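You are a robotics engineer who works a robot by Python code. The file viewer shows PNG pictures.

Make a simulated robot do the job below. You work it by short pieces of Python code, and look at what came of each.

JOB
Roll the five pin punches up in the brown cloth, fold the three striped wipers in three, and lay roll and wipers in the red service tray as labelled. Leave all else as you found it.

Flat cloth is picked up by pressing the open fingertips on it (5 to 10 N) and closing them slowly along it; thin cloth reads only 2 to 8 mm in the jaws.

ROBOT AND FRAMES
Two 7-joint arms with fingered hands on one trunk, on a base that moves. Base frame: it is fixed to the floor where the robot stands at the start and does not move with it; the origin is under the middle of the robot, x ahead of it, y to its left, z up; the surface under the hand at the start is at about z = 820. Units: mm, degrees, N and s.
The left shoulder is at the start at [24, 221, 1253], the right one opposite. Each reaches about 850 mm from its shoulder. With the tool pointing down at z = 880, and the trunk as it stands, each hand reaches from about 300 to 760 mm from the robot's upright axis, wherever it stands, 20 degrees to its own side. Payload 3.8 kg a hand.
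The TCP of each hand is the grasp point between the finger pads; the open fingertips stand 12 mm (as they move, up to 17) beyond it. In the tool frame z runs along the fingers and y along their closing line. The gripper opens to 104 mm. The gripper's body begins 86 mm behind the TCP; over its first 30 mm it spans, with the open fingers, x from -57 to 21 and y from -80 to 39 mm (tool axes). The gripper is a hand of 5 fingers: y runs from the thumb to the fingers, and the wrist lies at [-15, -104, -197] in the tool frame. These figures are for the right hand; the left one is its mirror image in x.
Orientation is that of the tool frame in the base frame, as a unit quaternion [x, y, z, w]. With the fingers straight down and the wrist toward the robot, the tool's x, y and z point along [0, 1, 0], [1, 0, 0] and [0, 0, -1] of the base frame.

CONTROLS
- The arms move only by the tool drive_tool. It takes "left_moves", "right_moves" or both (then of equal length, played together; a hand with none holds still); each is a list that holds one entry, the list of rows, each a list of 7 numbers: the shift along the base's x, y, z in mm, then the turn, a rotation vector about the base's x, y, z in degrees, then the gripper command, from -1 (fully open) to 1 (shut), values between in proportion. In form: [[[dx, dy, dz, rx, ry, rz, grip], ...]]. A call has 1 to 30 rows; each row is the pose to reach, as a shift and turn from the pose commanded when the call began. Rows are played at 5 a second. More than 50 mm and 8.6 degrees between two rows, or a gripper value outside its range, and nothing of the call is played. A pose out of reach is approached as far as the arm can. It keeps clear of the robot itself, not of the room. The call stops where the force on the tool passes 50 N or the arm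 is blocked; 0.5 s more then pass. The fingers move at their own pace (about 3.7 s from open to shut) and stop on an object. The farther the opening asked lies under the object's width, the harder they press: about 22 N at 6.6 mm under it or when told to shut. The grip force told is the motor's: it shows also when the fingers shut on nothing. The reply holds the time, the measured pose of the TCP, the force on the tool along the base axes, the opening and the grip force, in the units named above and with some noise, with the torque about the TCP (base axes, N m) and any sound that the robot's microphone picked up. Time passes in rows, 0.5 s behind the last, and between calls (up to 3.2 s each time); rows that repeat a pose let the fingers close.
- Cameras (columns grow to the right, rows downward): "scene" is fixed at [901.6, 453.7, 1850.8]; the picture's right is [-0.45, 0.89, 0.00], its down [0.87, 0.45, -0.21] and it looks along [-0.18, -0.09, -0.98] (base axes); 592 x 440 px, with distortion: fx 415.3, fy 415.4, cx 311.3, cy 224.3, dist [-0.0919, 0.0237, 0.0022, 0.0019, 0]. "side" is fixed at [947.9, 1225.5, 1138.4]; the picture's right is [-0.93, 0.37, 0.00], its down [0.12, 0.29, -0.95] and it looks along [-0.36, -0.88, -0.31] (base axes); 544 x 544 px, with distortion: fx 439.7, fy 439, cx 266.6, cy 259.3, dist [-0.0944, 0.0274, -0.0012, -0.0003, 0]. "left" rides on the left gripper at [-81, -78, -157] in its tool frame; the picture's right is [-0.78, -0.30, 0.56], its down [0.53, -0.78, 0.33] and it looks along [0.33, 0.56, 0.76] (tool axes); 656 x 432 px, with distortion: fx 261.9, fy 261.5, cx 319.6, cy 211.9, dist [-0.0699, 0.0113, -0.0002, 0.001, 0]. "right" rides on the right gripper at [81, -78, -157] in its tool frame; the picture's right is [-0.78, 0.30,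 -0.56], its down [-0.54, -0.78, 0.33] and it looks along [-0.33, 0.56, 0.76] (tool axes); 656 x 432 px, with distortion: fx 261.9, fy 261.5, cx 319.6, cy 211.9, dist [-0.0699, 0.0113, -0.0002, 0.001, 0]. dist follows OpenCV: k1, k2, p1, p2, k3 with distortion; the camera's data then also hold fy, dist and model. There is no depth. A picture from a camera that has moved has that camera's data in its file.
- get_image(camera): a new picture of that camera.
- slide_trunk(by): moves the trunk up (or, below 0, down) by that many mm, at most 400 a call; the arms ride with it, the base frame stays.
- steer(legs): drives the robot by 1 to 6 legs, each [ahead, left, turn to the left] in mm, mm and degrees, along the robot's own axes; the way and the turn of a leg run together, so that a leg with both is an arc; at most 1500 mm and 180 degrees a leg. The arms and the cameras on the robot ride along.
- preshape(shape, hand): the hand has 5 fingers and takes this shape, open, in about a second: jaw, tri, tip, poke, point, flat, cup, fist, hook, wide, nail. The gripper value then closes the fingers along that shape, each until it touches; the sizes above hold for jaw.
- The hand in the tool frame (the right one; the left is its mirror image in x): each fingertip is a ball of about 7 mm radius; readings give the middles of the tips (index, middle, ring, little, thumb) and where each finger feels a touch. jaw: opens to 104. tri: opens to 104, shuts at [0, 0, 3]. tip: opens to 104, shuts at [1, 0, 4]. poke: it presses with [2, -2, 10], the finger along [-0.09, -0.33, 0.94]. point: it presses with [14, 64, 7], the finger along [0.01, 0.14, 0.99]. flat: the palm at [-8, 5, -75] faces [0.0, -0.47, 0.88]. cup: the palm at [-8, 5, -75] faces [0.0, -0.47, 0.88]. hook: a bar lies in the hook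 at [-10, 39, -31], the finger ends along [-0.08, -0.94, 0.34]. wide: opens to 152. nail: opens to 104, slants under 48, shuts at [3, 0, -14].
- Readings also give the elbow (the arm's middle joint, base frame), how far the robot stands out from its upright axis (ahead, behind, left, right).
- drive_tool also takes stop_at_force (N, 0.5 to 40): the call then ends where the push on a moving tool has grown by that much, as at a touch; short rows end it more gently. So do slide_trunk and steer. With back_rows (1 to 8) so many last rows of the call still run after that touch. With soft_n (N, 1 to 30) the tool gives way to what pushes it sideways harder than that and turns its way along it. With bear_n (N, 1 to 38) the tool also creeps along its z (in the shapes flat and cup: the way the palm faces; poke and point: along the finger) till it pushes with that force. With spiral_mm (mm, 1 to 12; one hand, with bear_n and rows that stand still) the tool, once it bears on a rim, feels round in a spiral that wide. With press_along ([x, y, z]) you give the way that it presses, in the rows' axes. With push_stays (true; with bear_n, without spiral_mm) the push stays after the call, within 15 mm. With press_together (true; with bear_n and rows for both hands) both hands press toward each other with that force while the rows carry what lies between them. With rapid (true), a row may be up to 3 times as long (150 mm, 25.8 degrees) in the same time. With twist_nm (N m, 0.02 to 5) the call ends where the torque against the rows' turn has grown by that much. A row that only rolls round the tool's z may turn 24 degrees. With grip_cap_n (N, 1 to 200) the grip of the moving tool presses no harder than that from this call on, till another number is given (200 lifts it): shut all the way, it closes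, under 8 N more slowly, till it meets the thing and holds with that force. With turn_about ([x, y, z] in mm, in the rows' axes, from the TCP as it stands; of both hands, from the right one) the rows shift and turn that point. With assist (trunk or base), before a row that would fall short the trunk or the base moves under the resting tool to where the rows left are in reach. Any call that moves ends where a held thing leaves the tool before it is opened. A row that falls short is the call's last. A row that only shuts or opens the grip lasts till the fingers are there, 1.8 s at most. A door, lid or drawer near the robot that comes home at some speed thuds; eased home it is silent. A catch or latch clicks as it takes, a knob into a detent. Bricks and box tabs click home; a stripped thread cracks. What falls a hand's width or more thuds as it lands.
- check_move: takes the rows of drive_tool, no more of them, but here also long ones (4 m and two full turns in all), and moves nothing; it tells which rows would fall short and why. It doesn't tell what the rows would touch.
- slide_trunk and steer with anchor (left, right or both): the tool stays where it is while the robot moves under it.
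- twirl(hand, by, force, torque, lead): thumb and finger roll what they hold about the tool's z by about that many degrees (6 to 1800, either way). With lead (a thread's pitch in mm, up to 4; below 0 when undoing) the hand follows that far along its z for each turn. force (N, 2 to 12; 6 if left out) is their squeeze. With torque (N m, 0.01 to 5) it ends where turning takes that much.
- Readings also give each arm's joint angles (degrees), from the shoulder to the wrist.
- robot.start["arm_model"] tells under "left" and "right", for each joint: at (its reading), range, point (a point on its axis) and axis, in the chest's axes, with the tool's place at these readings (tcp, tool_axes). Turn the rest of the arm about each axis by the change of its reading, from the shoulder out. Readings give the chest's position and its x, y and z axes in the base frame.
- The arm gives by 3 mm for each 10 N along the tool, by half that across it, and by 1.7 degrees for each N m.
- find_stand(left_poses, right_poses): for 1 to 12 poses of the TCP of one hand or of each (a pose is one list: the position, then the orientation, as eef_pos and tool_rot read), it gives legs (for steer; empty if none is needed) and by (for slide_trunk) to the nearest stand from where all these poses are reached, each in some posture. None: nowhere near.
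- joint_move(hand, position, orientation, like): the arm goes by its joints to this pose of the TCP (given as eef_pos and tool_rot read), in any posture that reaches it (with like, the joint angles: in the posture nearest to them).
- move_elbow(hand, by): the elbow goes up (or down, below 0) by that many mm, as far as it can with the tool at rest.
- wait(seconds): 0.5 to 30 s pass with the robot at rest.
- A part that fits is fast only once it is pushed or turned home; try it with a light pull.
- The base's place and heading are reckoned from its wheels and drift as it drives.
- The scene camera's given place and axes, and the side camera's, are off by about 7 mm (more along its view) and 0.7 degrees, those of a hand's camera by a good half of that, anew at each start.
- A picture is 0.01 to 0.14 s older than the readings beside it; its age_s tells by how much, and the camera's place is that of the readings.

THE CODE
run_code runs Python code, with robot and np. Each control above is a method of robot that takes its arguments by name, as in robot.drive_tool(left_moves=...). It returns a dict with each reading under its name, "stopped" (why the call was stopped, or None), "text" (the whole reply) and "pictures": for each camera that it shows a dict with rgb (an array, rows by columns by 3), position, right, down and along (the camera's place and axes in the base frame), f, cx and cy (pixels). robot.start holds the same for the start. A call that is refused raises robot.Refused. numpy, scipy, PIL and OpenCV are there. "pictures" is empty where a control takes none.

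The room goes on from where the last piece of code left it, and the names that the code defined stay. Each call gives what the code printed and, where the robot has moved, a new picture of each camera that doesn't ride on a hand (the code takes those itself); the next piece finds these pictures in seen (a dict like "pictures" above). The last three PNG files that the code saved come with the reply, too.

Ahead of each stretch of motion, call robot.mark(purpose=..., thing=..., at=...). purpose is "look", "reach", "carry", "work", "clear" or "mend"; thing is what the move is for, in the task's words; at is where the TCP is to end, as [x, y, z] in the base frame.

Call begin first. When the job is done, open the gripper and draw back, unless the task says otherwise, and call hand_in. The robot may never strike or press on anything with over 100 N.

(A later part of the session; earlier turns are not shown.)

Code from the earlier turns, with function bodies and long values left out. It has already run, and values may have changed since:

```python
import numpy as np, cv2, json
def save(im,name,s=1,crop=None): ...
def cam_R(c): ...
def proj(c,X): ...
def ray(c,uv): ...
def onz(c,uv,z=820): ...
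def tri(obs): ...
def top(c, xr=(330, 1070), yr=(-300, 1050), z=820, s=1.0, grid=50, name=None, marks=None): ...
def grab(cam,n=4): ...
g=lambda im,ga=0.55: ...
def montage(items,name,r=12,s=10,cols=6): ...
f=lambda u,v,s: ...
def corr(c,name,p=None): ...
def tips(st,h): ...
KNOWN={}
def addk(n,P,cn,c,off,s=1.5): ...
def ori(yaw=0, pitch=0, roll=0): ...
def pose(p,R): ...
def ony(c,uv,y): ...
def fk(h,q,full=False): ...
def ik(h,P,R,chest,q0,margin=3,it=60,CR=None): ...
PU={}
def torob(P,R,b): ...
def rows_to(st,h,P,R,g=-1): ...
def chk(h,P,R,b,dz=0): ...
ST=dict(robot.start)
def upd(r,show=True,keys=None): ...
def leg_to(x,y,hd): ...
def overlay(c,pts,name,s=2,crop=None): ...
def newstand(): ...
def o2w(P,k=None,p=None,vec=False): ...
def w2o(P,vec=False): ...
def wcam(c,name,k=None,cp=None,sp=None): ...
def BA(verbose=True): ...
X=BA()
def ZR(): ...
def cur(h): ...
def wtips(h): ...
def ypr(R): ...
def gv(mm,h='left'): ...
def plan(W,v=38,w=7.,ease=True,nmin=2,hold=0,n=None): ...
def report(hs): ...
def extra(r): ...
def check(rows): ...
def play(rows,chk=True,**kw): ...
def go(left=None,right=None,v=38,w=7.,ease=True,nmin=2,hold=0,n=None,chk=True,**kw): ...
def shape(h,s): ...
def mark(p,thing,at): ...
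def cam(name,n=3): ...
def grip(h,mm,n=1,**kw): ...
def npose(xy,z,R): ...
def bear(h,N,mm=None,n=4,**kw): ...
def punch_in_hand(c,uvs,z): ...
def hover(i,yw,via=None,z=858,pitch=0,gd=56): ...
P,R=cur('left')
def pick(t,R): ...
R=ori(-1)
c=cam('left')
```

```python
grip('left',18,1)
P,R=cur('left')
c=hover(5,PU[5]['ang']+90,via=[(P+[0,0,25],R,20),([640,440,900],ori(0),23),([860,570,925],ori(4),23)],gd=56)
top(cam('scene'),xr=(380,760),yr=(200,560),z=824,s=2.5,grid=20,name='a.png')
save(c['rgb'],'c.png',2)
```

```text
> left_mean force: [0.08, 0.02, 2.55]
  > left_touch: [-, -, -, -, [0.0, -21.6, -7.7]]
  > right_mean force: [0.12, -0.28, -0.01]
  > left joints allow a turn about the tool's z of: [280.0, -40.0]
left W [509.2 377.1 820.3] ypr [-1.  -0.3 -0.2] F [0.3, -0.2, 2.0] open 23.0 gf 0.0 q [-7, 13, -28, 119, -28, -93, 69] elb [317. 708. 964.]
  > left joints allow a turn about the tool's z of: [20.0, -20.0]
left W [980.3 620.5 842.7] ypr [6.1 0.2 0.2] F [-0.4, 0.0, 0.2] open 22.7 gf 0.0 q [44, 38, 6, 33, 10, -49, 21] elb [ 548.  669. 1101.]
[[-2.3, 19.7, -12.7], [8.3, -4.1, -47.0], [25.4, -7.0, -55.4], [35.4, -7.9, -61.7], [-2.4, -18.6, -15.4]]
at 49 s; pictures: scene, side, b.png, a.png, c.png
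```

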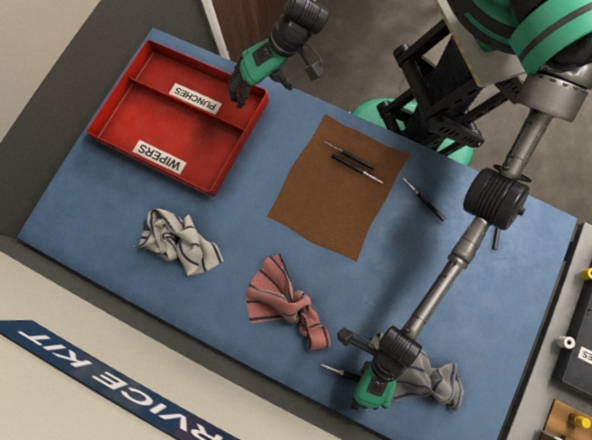

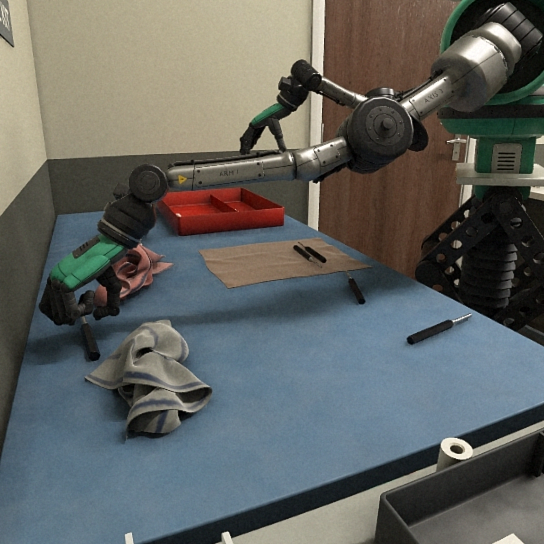

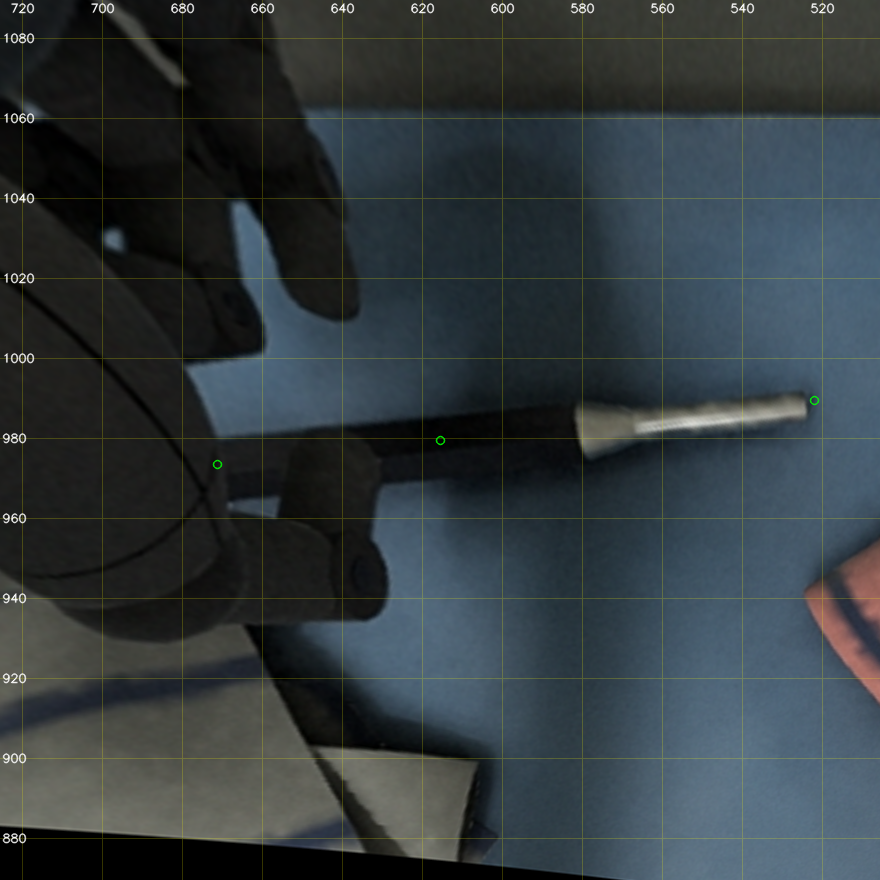

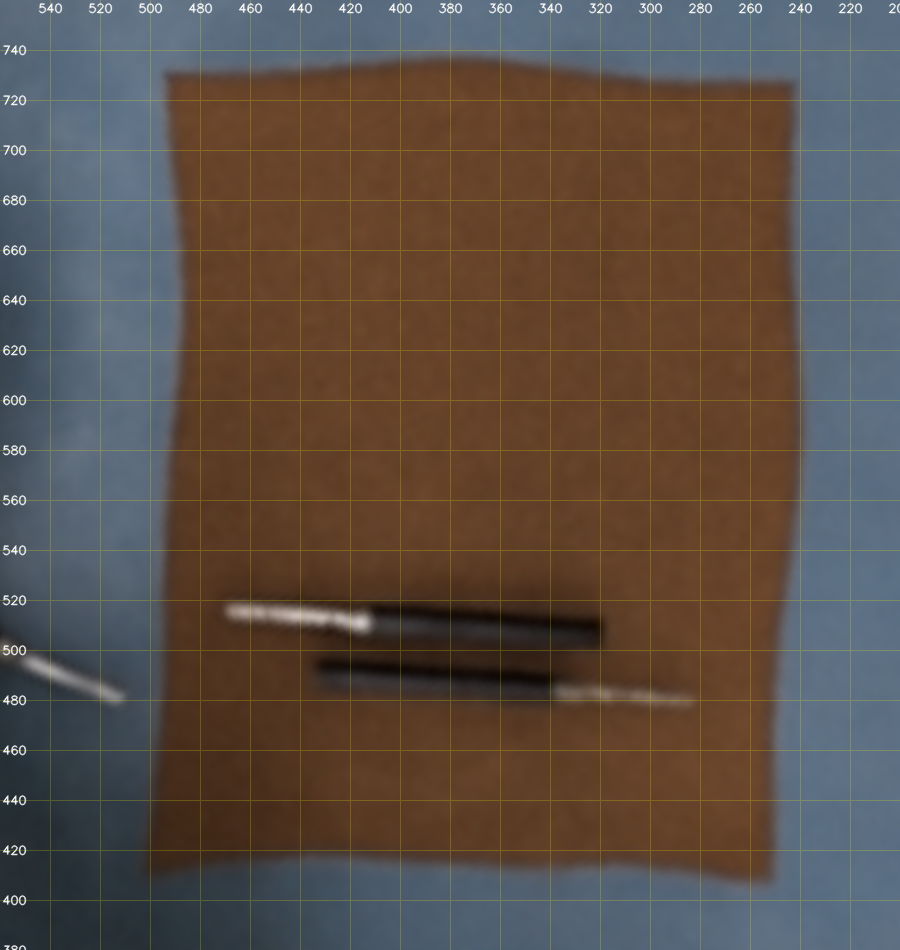

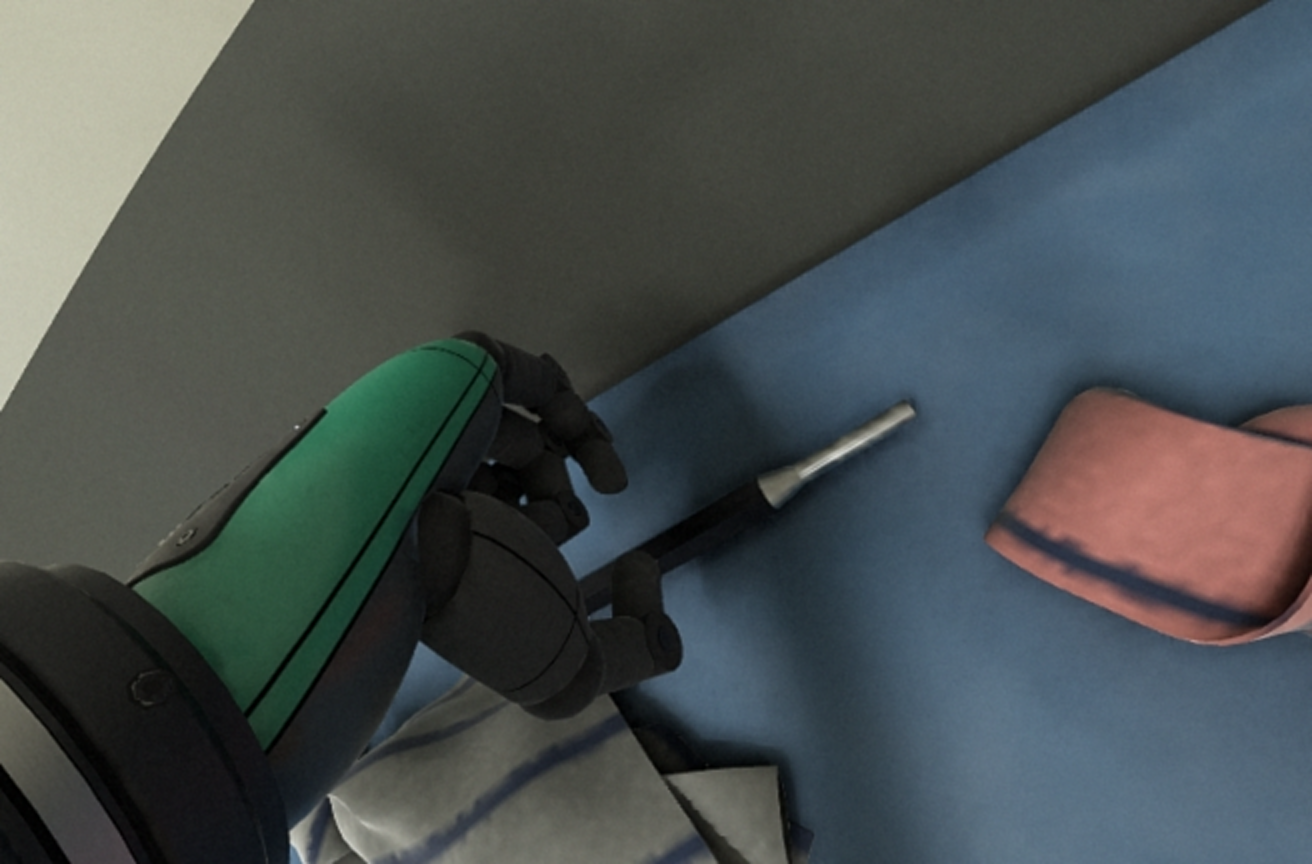

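```python
def pick(t,R,o=23):
    go(left=[(npose(t,842,R),R,o),(npose(t,825.5,R),R,o)],v=14)
    bear('left',3,n=5)
    bear('left',3,0,n=3,grip_cap_n=5)
    print(ST['left_fingertips'])
    if ST['left_opening']<5: print('THIN'); return False
    P,R=cur('left')
    r=go(left=[(P+[0,0,32],R,0)],n=4,ease=False)
    c=cam('left'); save(c['rgb'],'a.png',3,crop=(200,150,500,380))
    return r['stopped'] is None and ST['left_opening']>3
ok=pick(np.array([977.7,616]),ori(6),26)
mark('carry','pin punch',[499,380,825])
```

```text
> left joints allow a turn about the tool's z of: [10.0, -10.0]
left W [978.5 618.3 811.1] ypr [6.1 0.2 0.1] F [-0.3, 0.0, 0.8] open 25.9 gf 0.0 q [50, 37, 5, 20, 8, -40, 20] elb [ 557.  651. 1118.]
  > left_mean force: [-0.03, 0.09, 1.03]
  > left_touch: [[-5.9, 16.0, -7.1], -, -, -, -]
  > right_mean force: [0.26, -0.14, -0.13]
  > left joints allow a turn about the tool's z of: [0.0, 0.0]
left W [978.2 617.7 807.1] ypr [6.1 0.4 0.1] F [0.2, 0.2, 2.1] open 26.3 gf 0.1 q [52, 37, 4, 16, 8, -37, 20] elb [ 560.  647. 1125.]
  > left_mean force: [0.56, 0.23, 3.04]
  > left_touch: [[-4.0, 9.2, -12.8], -, -, -, [-3.3, -8.8, -14.1]]
  > right_mean force: [0.3, -0.2, -0.19]
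  > left joints allow a turn about the tool's z of: [10.0, 0.0]
left W [978.3 617.6 806.7] ypr [6.1 0.4 0.1] F [0.3, 0.1, 3.3] open 11.9 gf 5.1 q [54, 37, 4, 14, 7, -36, 19] elb [ 562.  645. 1129.]
[[-2.9, 12.3, -13.1], [8.8, -3.3, -56.0], [24.0, -7.2, -62.3], [36.7, -6.2, -67.6], [-3.2, -14.0, -15.3]]
  > left_touch: [[-3.0, 5.6, -12.6], -, -, -, [-3.6, -9.2, -13.3]]
  > left joints allow a turn about the tool's z of: [20.0, -20.0]
left W [977.4 618.6 838.2] ypr [6.2 0.2 0.1] F [-0.4, 0.0, -1.7] open 9.7 gf 4.6 q [43, 38, 7, 34, 10, -49, 22] elb [ 545.  669. 1097.]
at 55 s; pictures: scene, side, a.png
```

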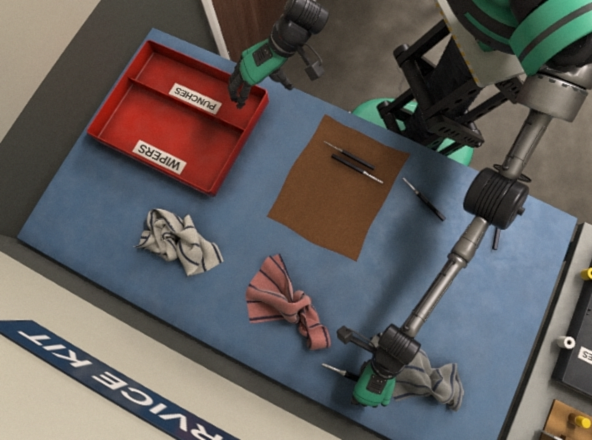

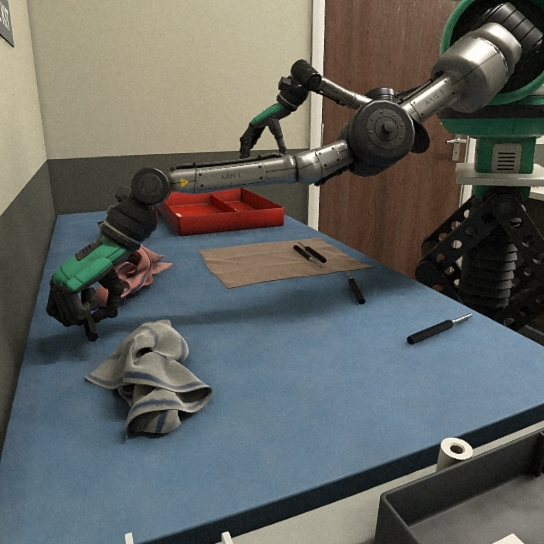

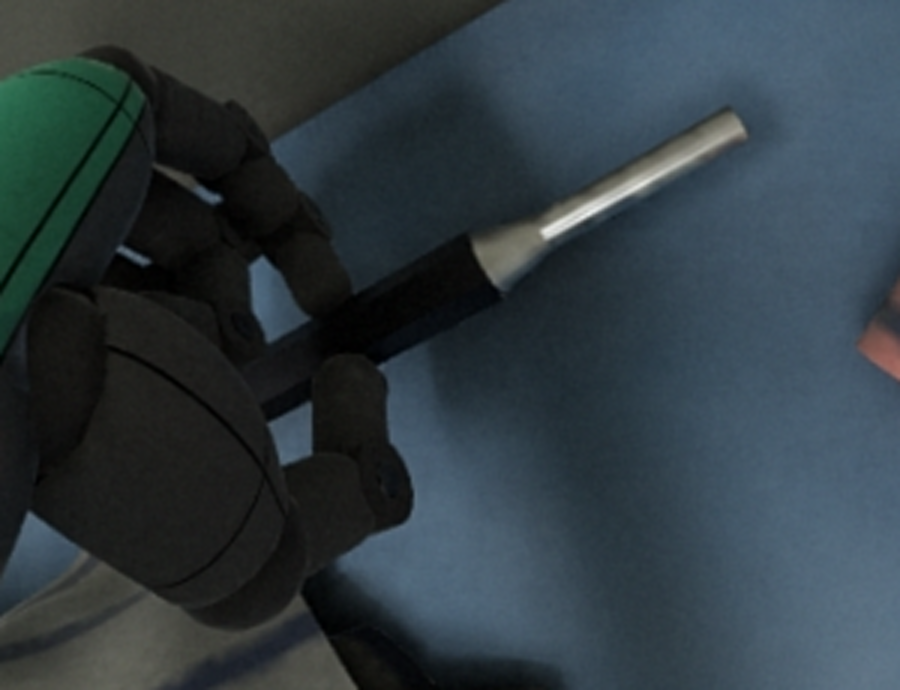

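```python
R=ori(-3)
go(left=[([950,612,885],ori(5),0),([820,575,888],ori(3),0),([600,430,862],ori(-1),0),(npose([500,382],856,R),R,0),(npose([499,380],839,R),R,0)],v=28,w=6)
c=cam('left'); save(c['rgb'],'a.png',3,crop=(200,130,540,380))
top(c,xr=(440,580),yr=(260,480),z=830,s=4,grid=20,name='b.png')
```

```text
> left_touch: [[-2.6, 6.2, -13.4], -, -, -, [-2.8, -8.7, -12.0]]
  > left joints allow a turn about the tool's z of: [280.0, -40.0]
left W [500.8 382.8 824. ] ypr [-2.8 -0.1 -0.1] F [-0.1, -0.1, -1.5] open 9.4 gf 5.2 q [-9, 13, -28, 122, -29, -92, 68] elb [308. 716. 966.]
at 60 s; pictures: scene, side, a.png, b.png
```

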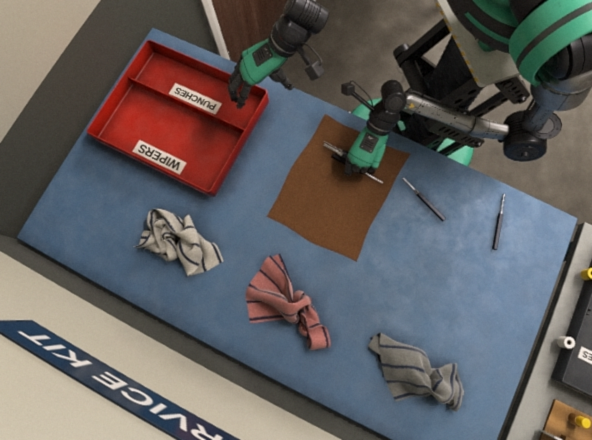

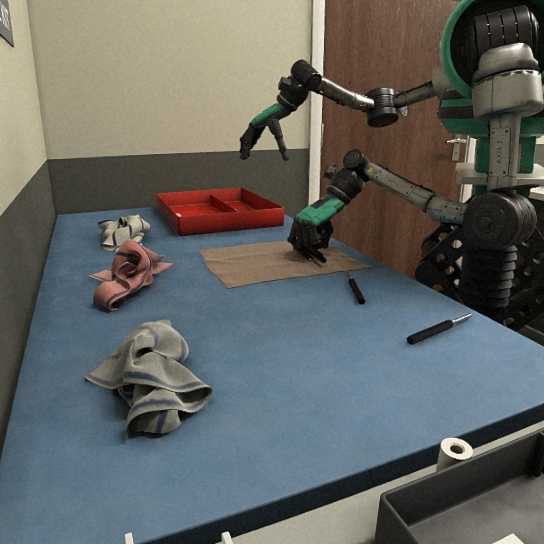

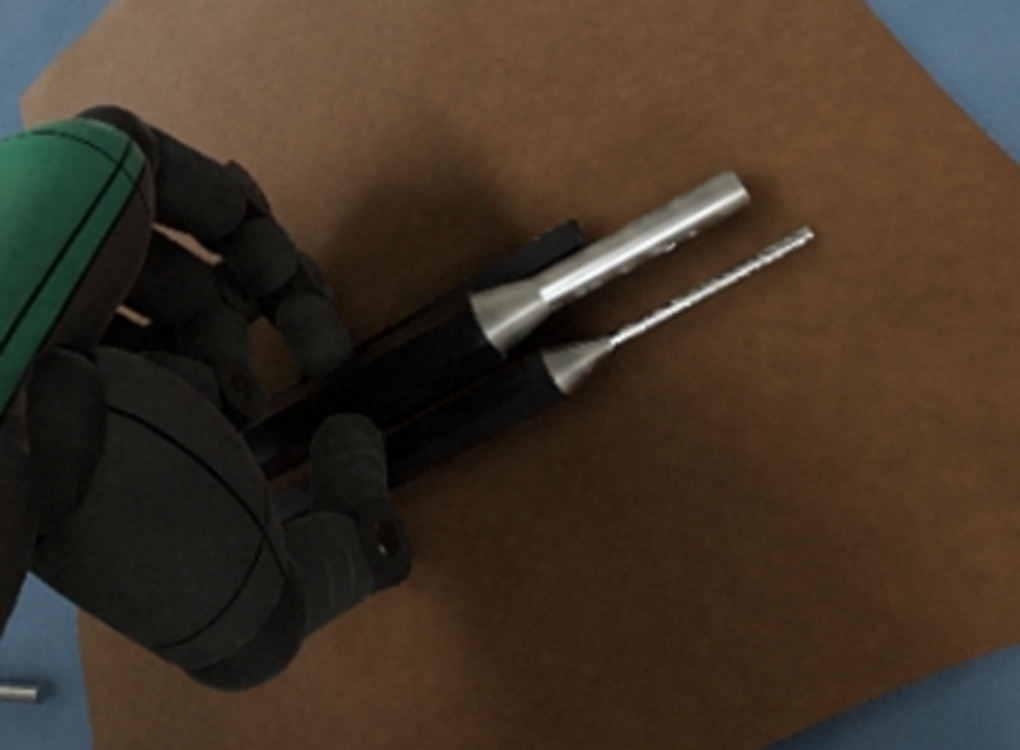

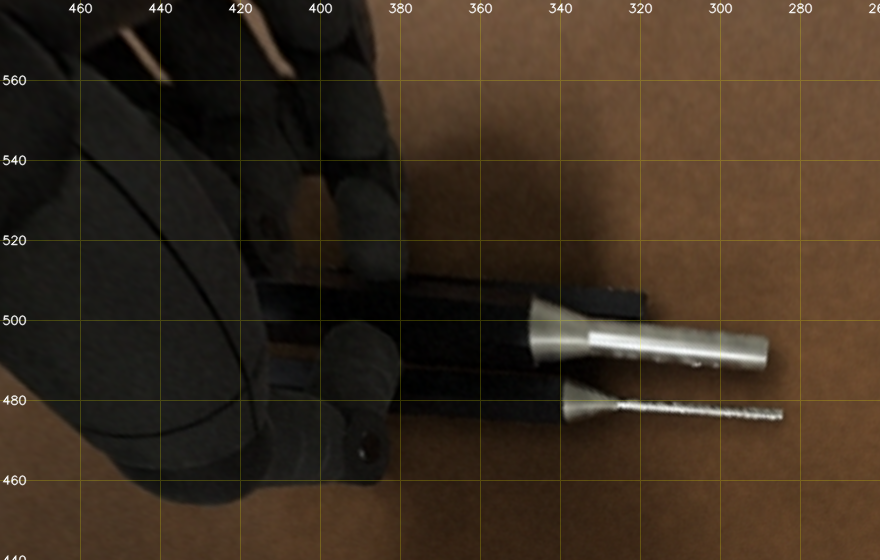

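```python
P,R=cur('left')
go(left=[(P+[-1,0,-3],R,0)],n=1)
grip('left',21,1)
P,R=cur('left')
c=hover(2,PU[2]['ang']+90,via=[(P+[0,0,22],R,22),([590,470,860],ori(-30),23),([580,660,862],ori(-65),23)],gd=56)
top(cam('scene'),xr=(380,760),yr=(200,560),z=824,s=2.5,grid=20,name='a.png')
```

```text
> left_touch: [[-4.1, 6.8, -13.0], -, -, -, [-3.4, -8.5, -11.9]]
  > left joints allow a turn about the tool's z of: [280.0, -40.0]
left W [499.3 383.  821.2] ypr [-2.8 -0.1 -0.1] F [-0.1, 0.3, -0.4] open 9.4 gf 5.0 q [-10, 13, -28, 121, -29, -91, 68] elb [307. 717. 966.]
  > left_mean force: [-0.27, -0.1, 0.26]
  > left_touch: [[-5.4, 14.5, -6.4], -, -, -, -]
  > right_mean force: [0.21, 0.06, 0.01]
  > left joints allow a turn about the tool's z of: [280.0, -40.0]
left W [499.3 382.7 821.4] ypr [-2.8 -0.1 -0.2] F [-0.5, -0.1, 0.5] open 20.9 gf 0.0 q [-10, 13, -28, 121, -29, -91, 68] elb [307. 717. 966.]
  > left joints allow a turn about the tool's z of: [140.0, -50.0]
left W [498.9 784.6 843.5] ypr [-79.2  -0.1   0.2] F [-0.2, -0.2, 0.7] open 21.6 gf 0.0 q [-58, 7, 59, 119, 88, -78, -86] elb [ 161.  864. 1097.]
[[-1.6, 18.4, -14.2], [9.1, -4.0, -47.5], [25.0, -6.9, -56.0], [36.9, -7.3, -62.3], [-3.5, -20.1, -14.6]]
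at 65 s; pictures: scene, side, b.png, a.png
```

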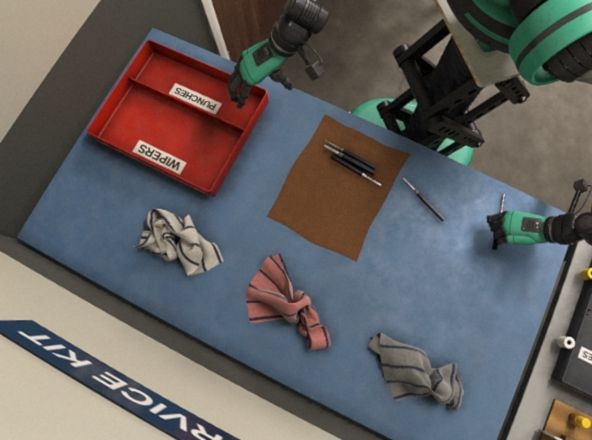

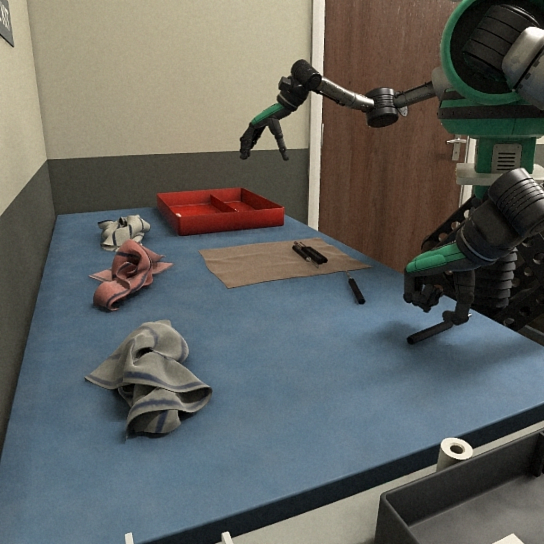

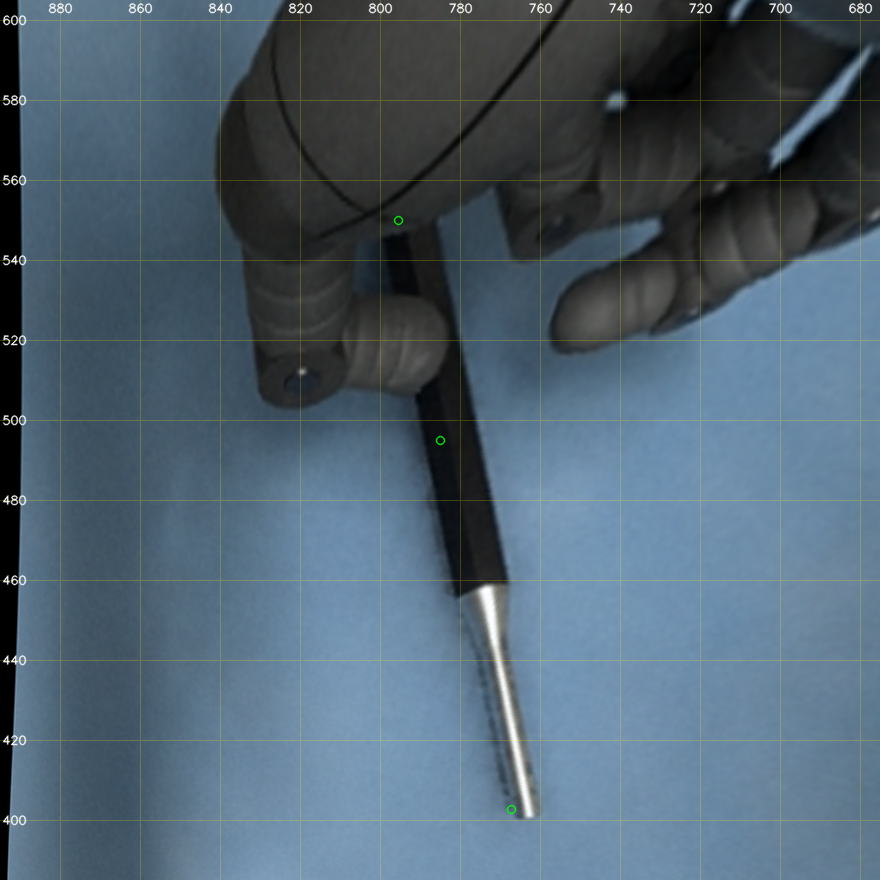

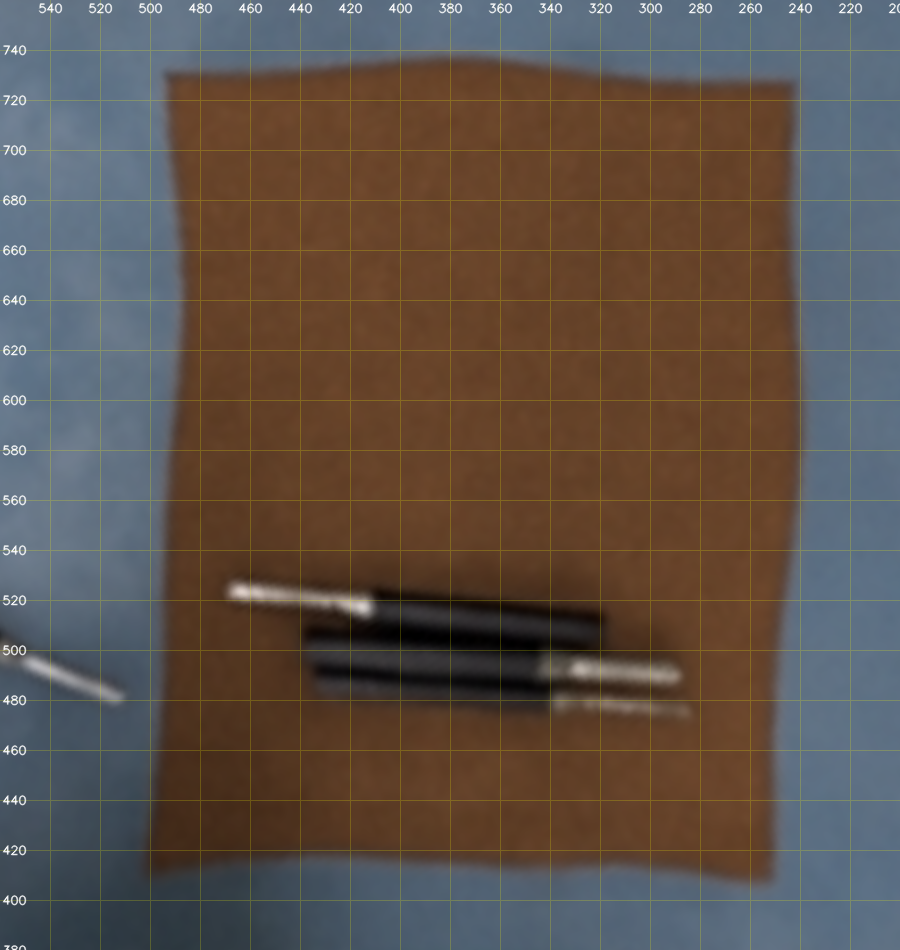

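```python
ok=pick(np.array([493.3,781.2]),ori(-79),25)
mark('carry','pin punch',[506,380,828])
if ok:
    R=ori(-5)
    go(left=[([575,670,858],ori(-65),0),([590,480,858],ori(-30),0),(npose([509,383],862,R),R,0),(npose([506,381],845,R),R,0)],v=28,w=6)
    c=cam('left'); save(c['rgb'],'a.png',3,crop=(200,130,540,380))
    top(c,xr=(440,580),yr=(260,480),z=832,s=4,grid=20,name='b.png')
```

```text
> left_touch: [[-5.8, 15.4, -6.7], -, -, -, [-2.8, -19.8, -6.6]]
  > left joints allow a turn about the tool's z of: [150.0, -50.0]
left W [496.9 780.9 811.6] ypr [-79.4  -0.   -0.2] F [-0.6, 0.0, 1.9] open 24.1 gf 0.0 q [-56, 7, 55, 115, 86, -76, -88] elb [ 166.  859. 1087.]
  > left_mean force: [-0.47, -0.04, 2.94]
  > left_touch: [[-6.3, 15.7, -7.2], -, -, -, -]
  > right_mean force: [0.18, -0.09, -0.05]
  > left joints allow a turn about the tool's z of: [150.0, -50.0]
left W [496.9 780.8 811.4] ypr [-79.4  -0.   -0.2] F [-0.4, 0.0, 3.1] open 24.8 gf 0.1 q [-56, 7, 55, 114, 86, -76, -88] elb [ 166.  859. 1086.]
  > left_mean force: [0.05, -0.64, 3.07]
  > left_touch: [[-4.4, 8.3, -10.7], -, -, -, [-2.1, -7.5, -13.4]]
  > right_mean force: [0.2, -0.07, -0.09]
  > left joints allow a turn about the tool's z of: [150.0, -50.0]
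left W [496.9 780.4 811.4] ypr [-79.2  -0.   -0.2] F [0.1, -0.8, 3.5] open 9.0 gf 4.5 q [-56, 7, 55, 115, 86, -76, -88] elb [ 166.  859. 1086.]
[[-3.4, 10.2, -13.4], [7.9, -4.5, -54.5], [24.5, -7.0, -63.6], [36.1, -7.7, -67.8], [-1.6, -13.9, -15.1]]
  > left_touch: [[-0.9, 3.8, -9.2], -, -, -, [-3.1, -8.8, -10.3]]
  > left joints allow a turn about the tool's z of: [150.0, -50.0]
left W [497.6 780.8 842.3] ypr [-79.2  -0.   -0.1] F [-0.1, -0.2, -0.9] open 7.2 gf 5.0 q [-58, 7, 59, 119, 88, -78, -85] elb [ 161.  864. 1097.]
  > left_touch: [[-0.8, 4.1, -9.0], -, -, -, [-1.6, -8.2, -10.1]]
  > left joints allow a turn about the tool's z of: [280.0, -40.0]
left W [507.1 383.7 830.2] ypr [-4.6 -0.   0. ] F [0.1, 0.3, -0.2] open 6.5 gf 5.1 q [-10, 12, -26, 123, -29, -91, 64] elb [304. 716. 966.]
at 75 s; pictures: scene, side, a.png, b.png
```

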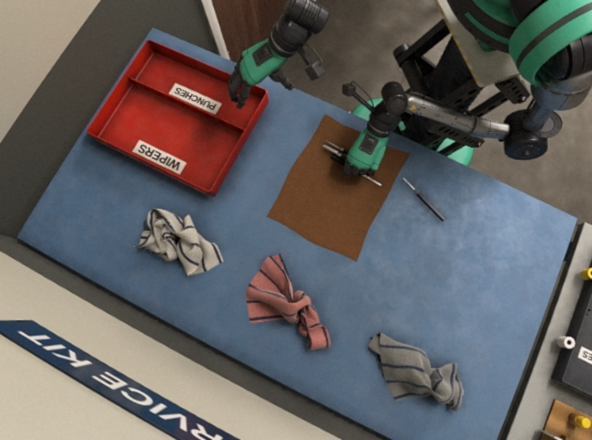

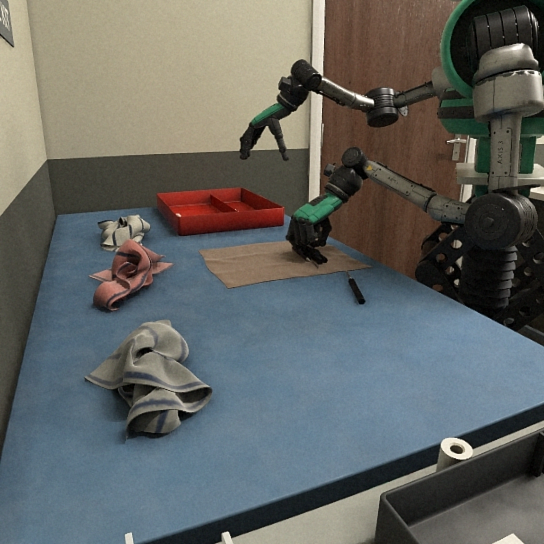

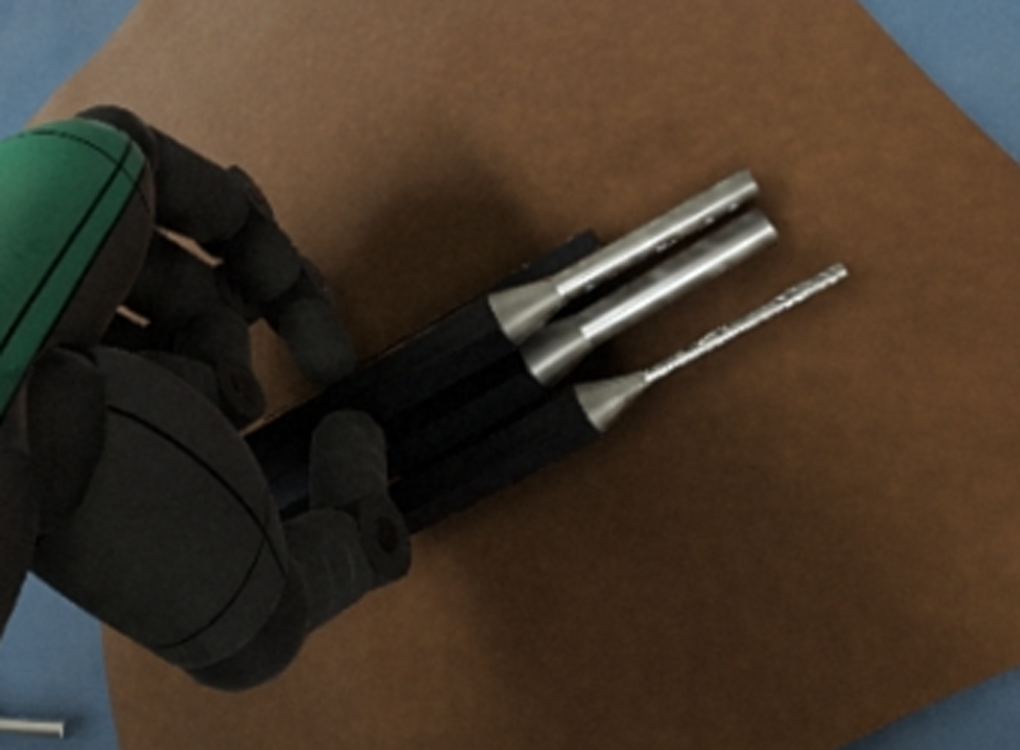

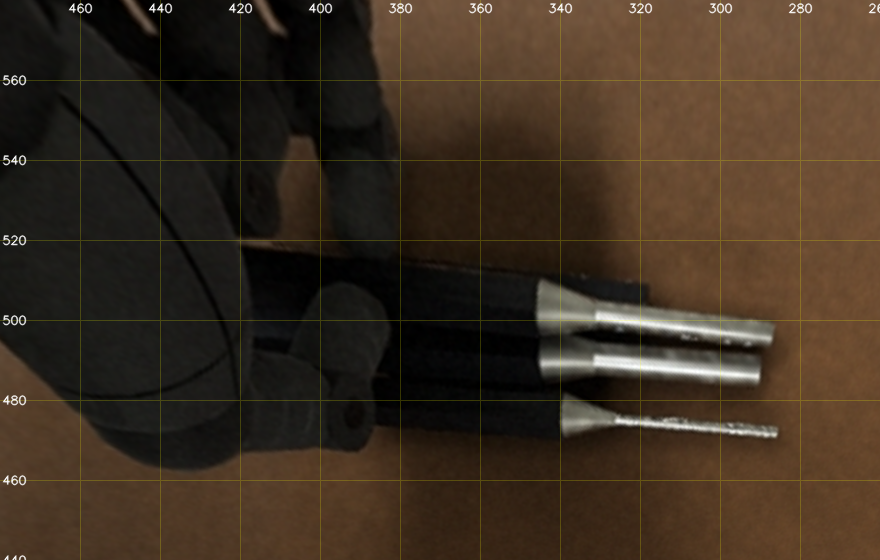

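```python
P,R=cur('left')
go(left=[(P+[-1,0,-3],R,0)],n=1)
grip('left',20,1)
P,R=cur('left')
mark('reach','pin punch',[514,596,809])
go(left=[(P+[0,0,25],R,22),([560,440,880],ori(-25),23)])
top(cam('scene'),xr=(380,760),yr=(200,560),z=826,s=2.5,grid=20,name='a.png')
save(cam('left')['rgb'],'b.png',2)
print(leg_to(45,376,0),ST['robot x, y, heading'],ST['trunk travel left (down, up)'])
```

```text
> left_touch: [[-1.6, 3.6, -9.1], -, -, -, [-1.3, -8.3, -10.6]]
  > left joints allow a turn about the tool's z of: [280.0, -40.0]
left W [505.7 383.9 827.6] ypr [-4.7 -0.   0. ] F [-0.1, 0.2, 0.1] open 6.8 gf 4.9 q [-10, 12, -26, 123, -29, -90, 64] elb [303. 717. 966.]
  > left_mean force: [-0.16, -0.04, 0.47]
  > right_mean force: [0.29, -0.04, -0.13]
  > left joints allow a turn about the tool's z of: [280.0, -40.0]
left W [506.1 384.  827.1] ypr [-4.7 -0.   0. ] F [-0.4, -0.5, 0.4] open 21.2 gf 0.1 q [-10, 12, -26, 122, -29, -90, 64] elb [303. 717. 966.]
  > left joints allow a turn about the tool's z of: [250.0, -70.0]
left W [559.5 439.9 880.3] ypr [-25.1  -0.    0. ] F [-0.3, -0.4, 0.1] open 22.3 gf 0.0 q [-17, 28, -7, 136, -1, -81, 43] elb [345. 794. 999.]
[-23.22978817213684, -157.83777108184995, 42.9] [122.5, 511.2, -42.9] [-325.0, 131.0]
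at 79 s; pictures: scene, side, a.png, b.png
```

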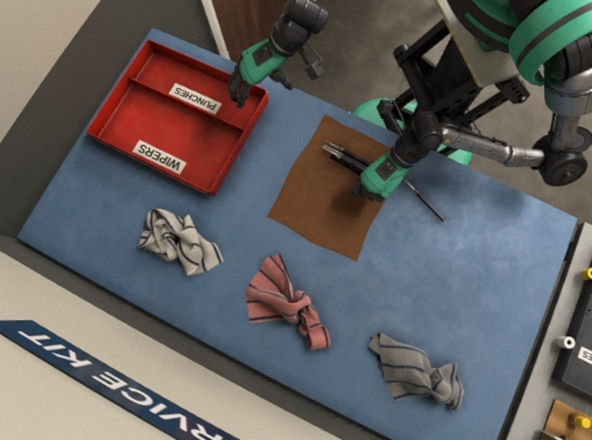

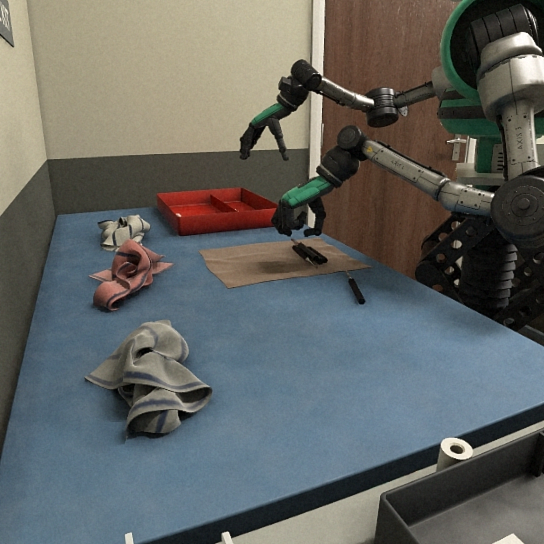

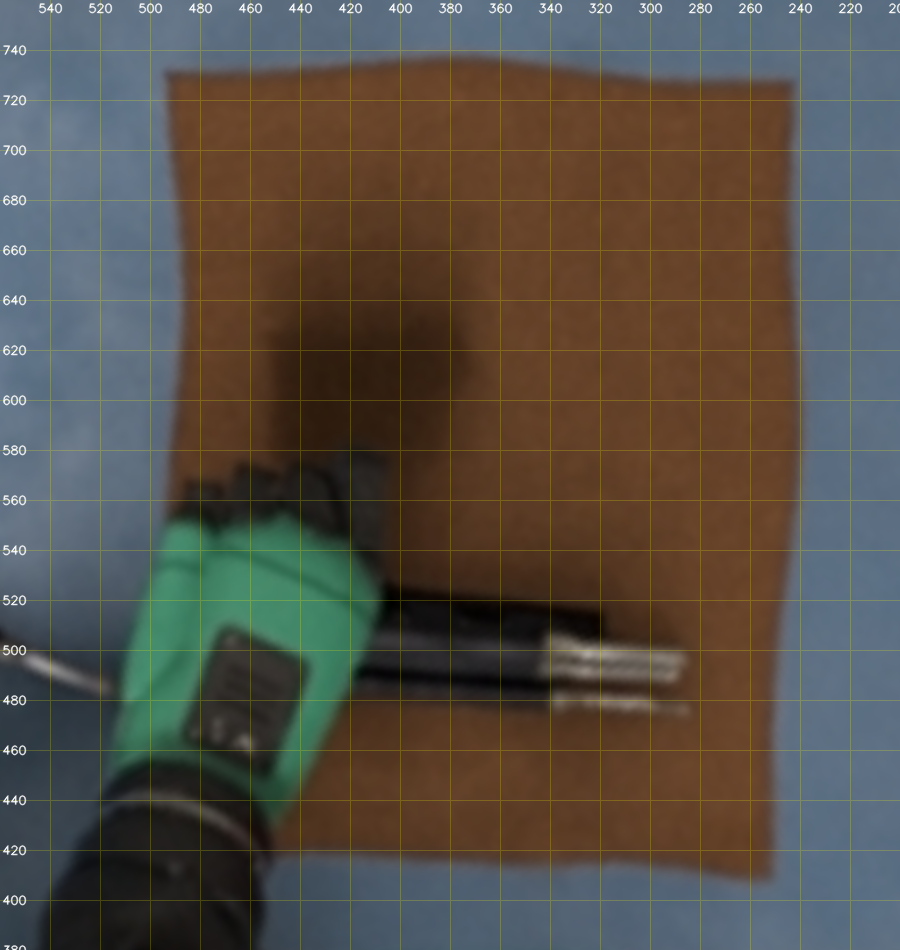

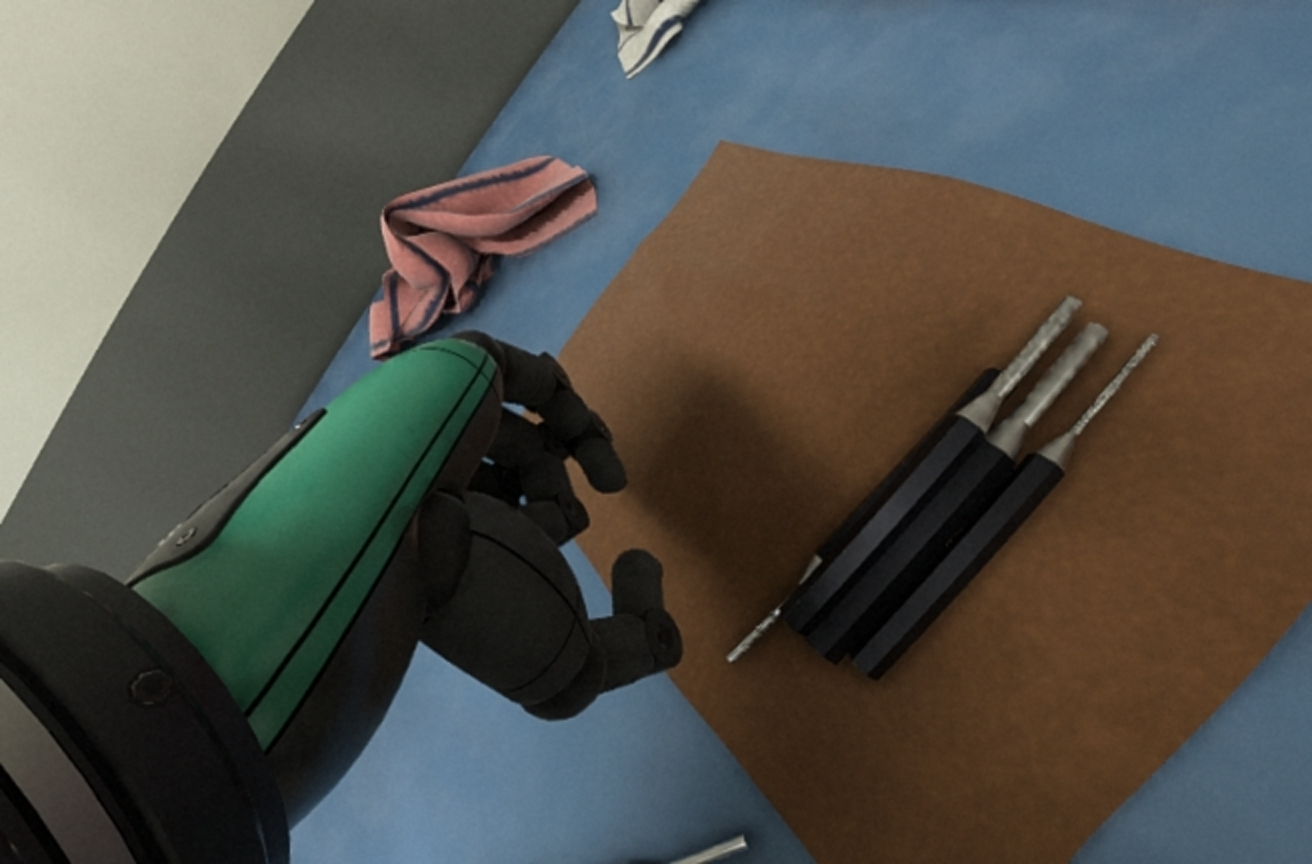

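```python
r=upd(robot.steer(legs=[leg_to(42,374,1.5)]),False); extra(r); print(ST['robot x, y, heading']); k=newstand(); report(['left','right'])
C2={n:grab(n,3) for n in['left','right']}
XS={k:v for k,v in X.items() if k not in KNOWN and (k[0]!='p' or k[1]=='1')}
overlay(wcam(C2['left'],'left'),XS,'a.png'); overlay(wcam(C2['right'],'right'),XS,'b.png')
```

```text
[47.2, 375.0, 0.2]
left W [408.7 623.6 879.6] ypr [18.8 -0.  -0.2] F [-0.3, -0.4, 0.0] open 22.3 gf 0.0 q [-17, 28, -7, 136, -1, -82, 43] elb [  7. 731. 999.]
right W [ 582.3  388.8 1024.1] ypr [-0.2 -0.3 -0.2] F [0.2, 0.1, -0.1] open 103.7 gf 0.0 q [70, 19, -68, 95, -145, 90, -115] elb [ 338.   85. 1151.]
at 82 s; pictures: scene, side, a.png, b.png
```

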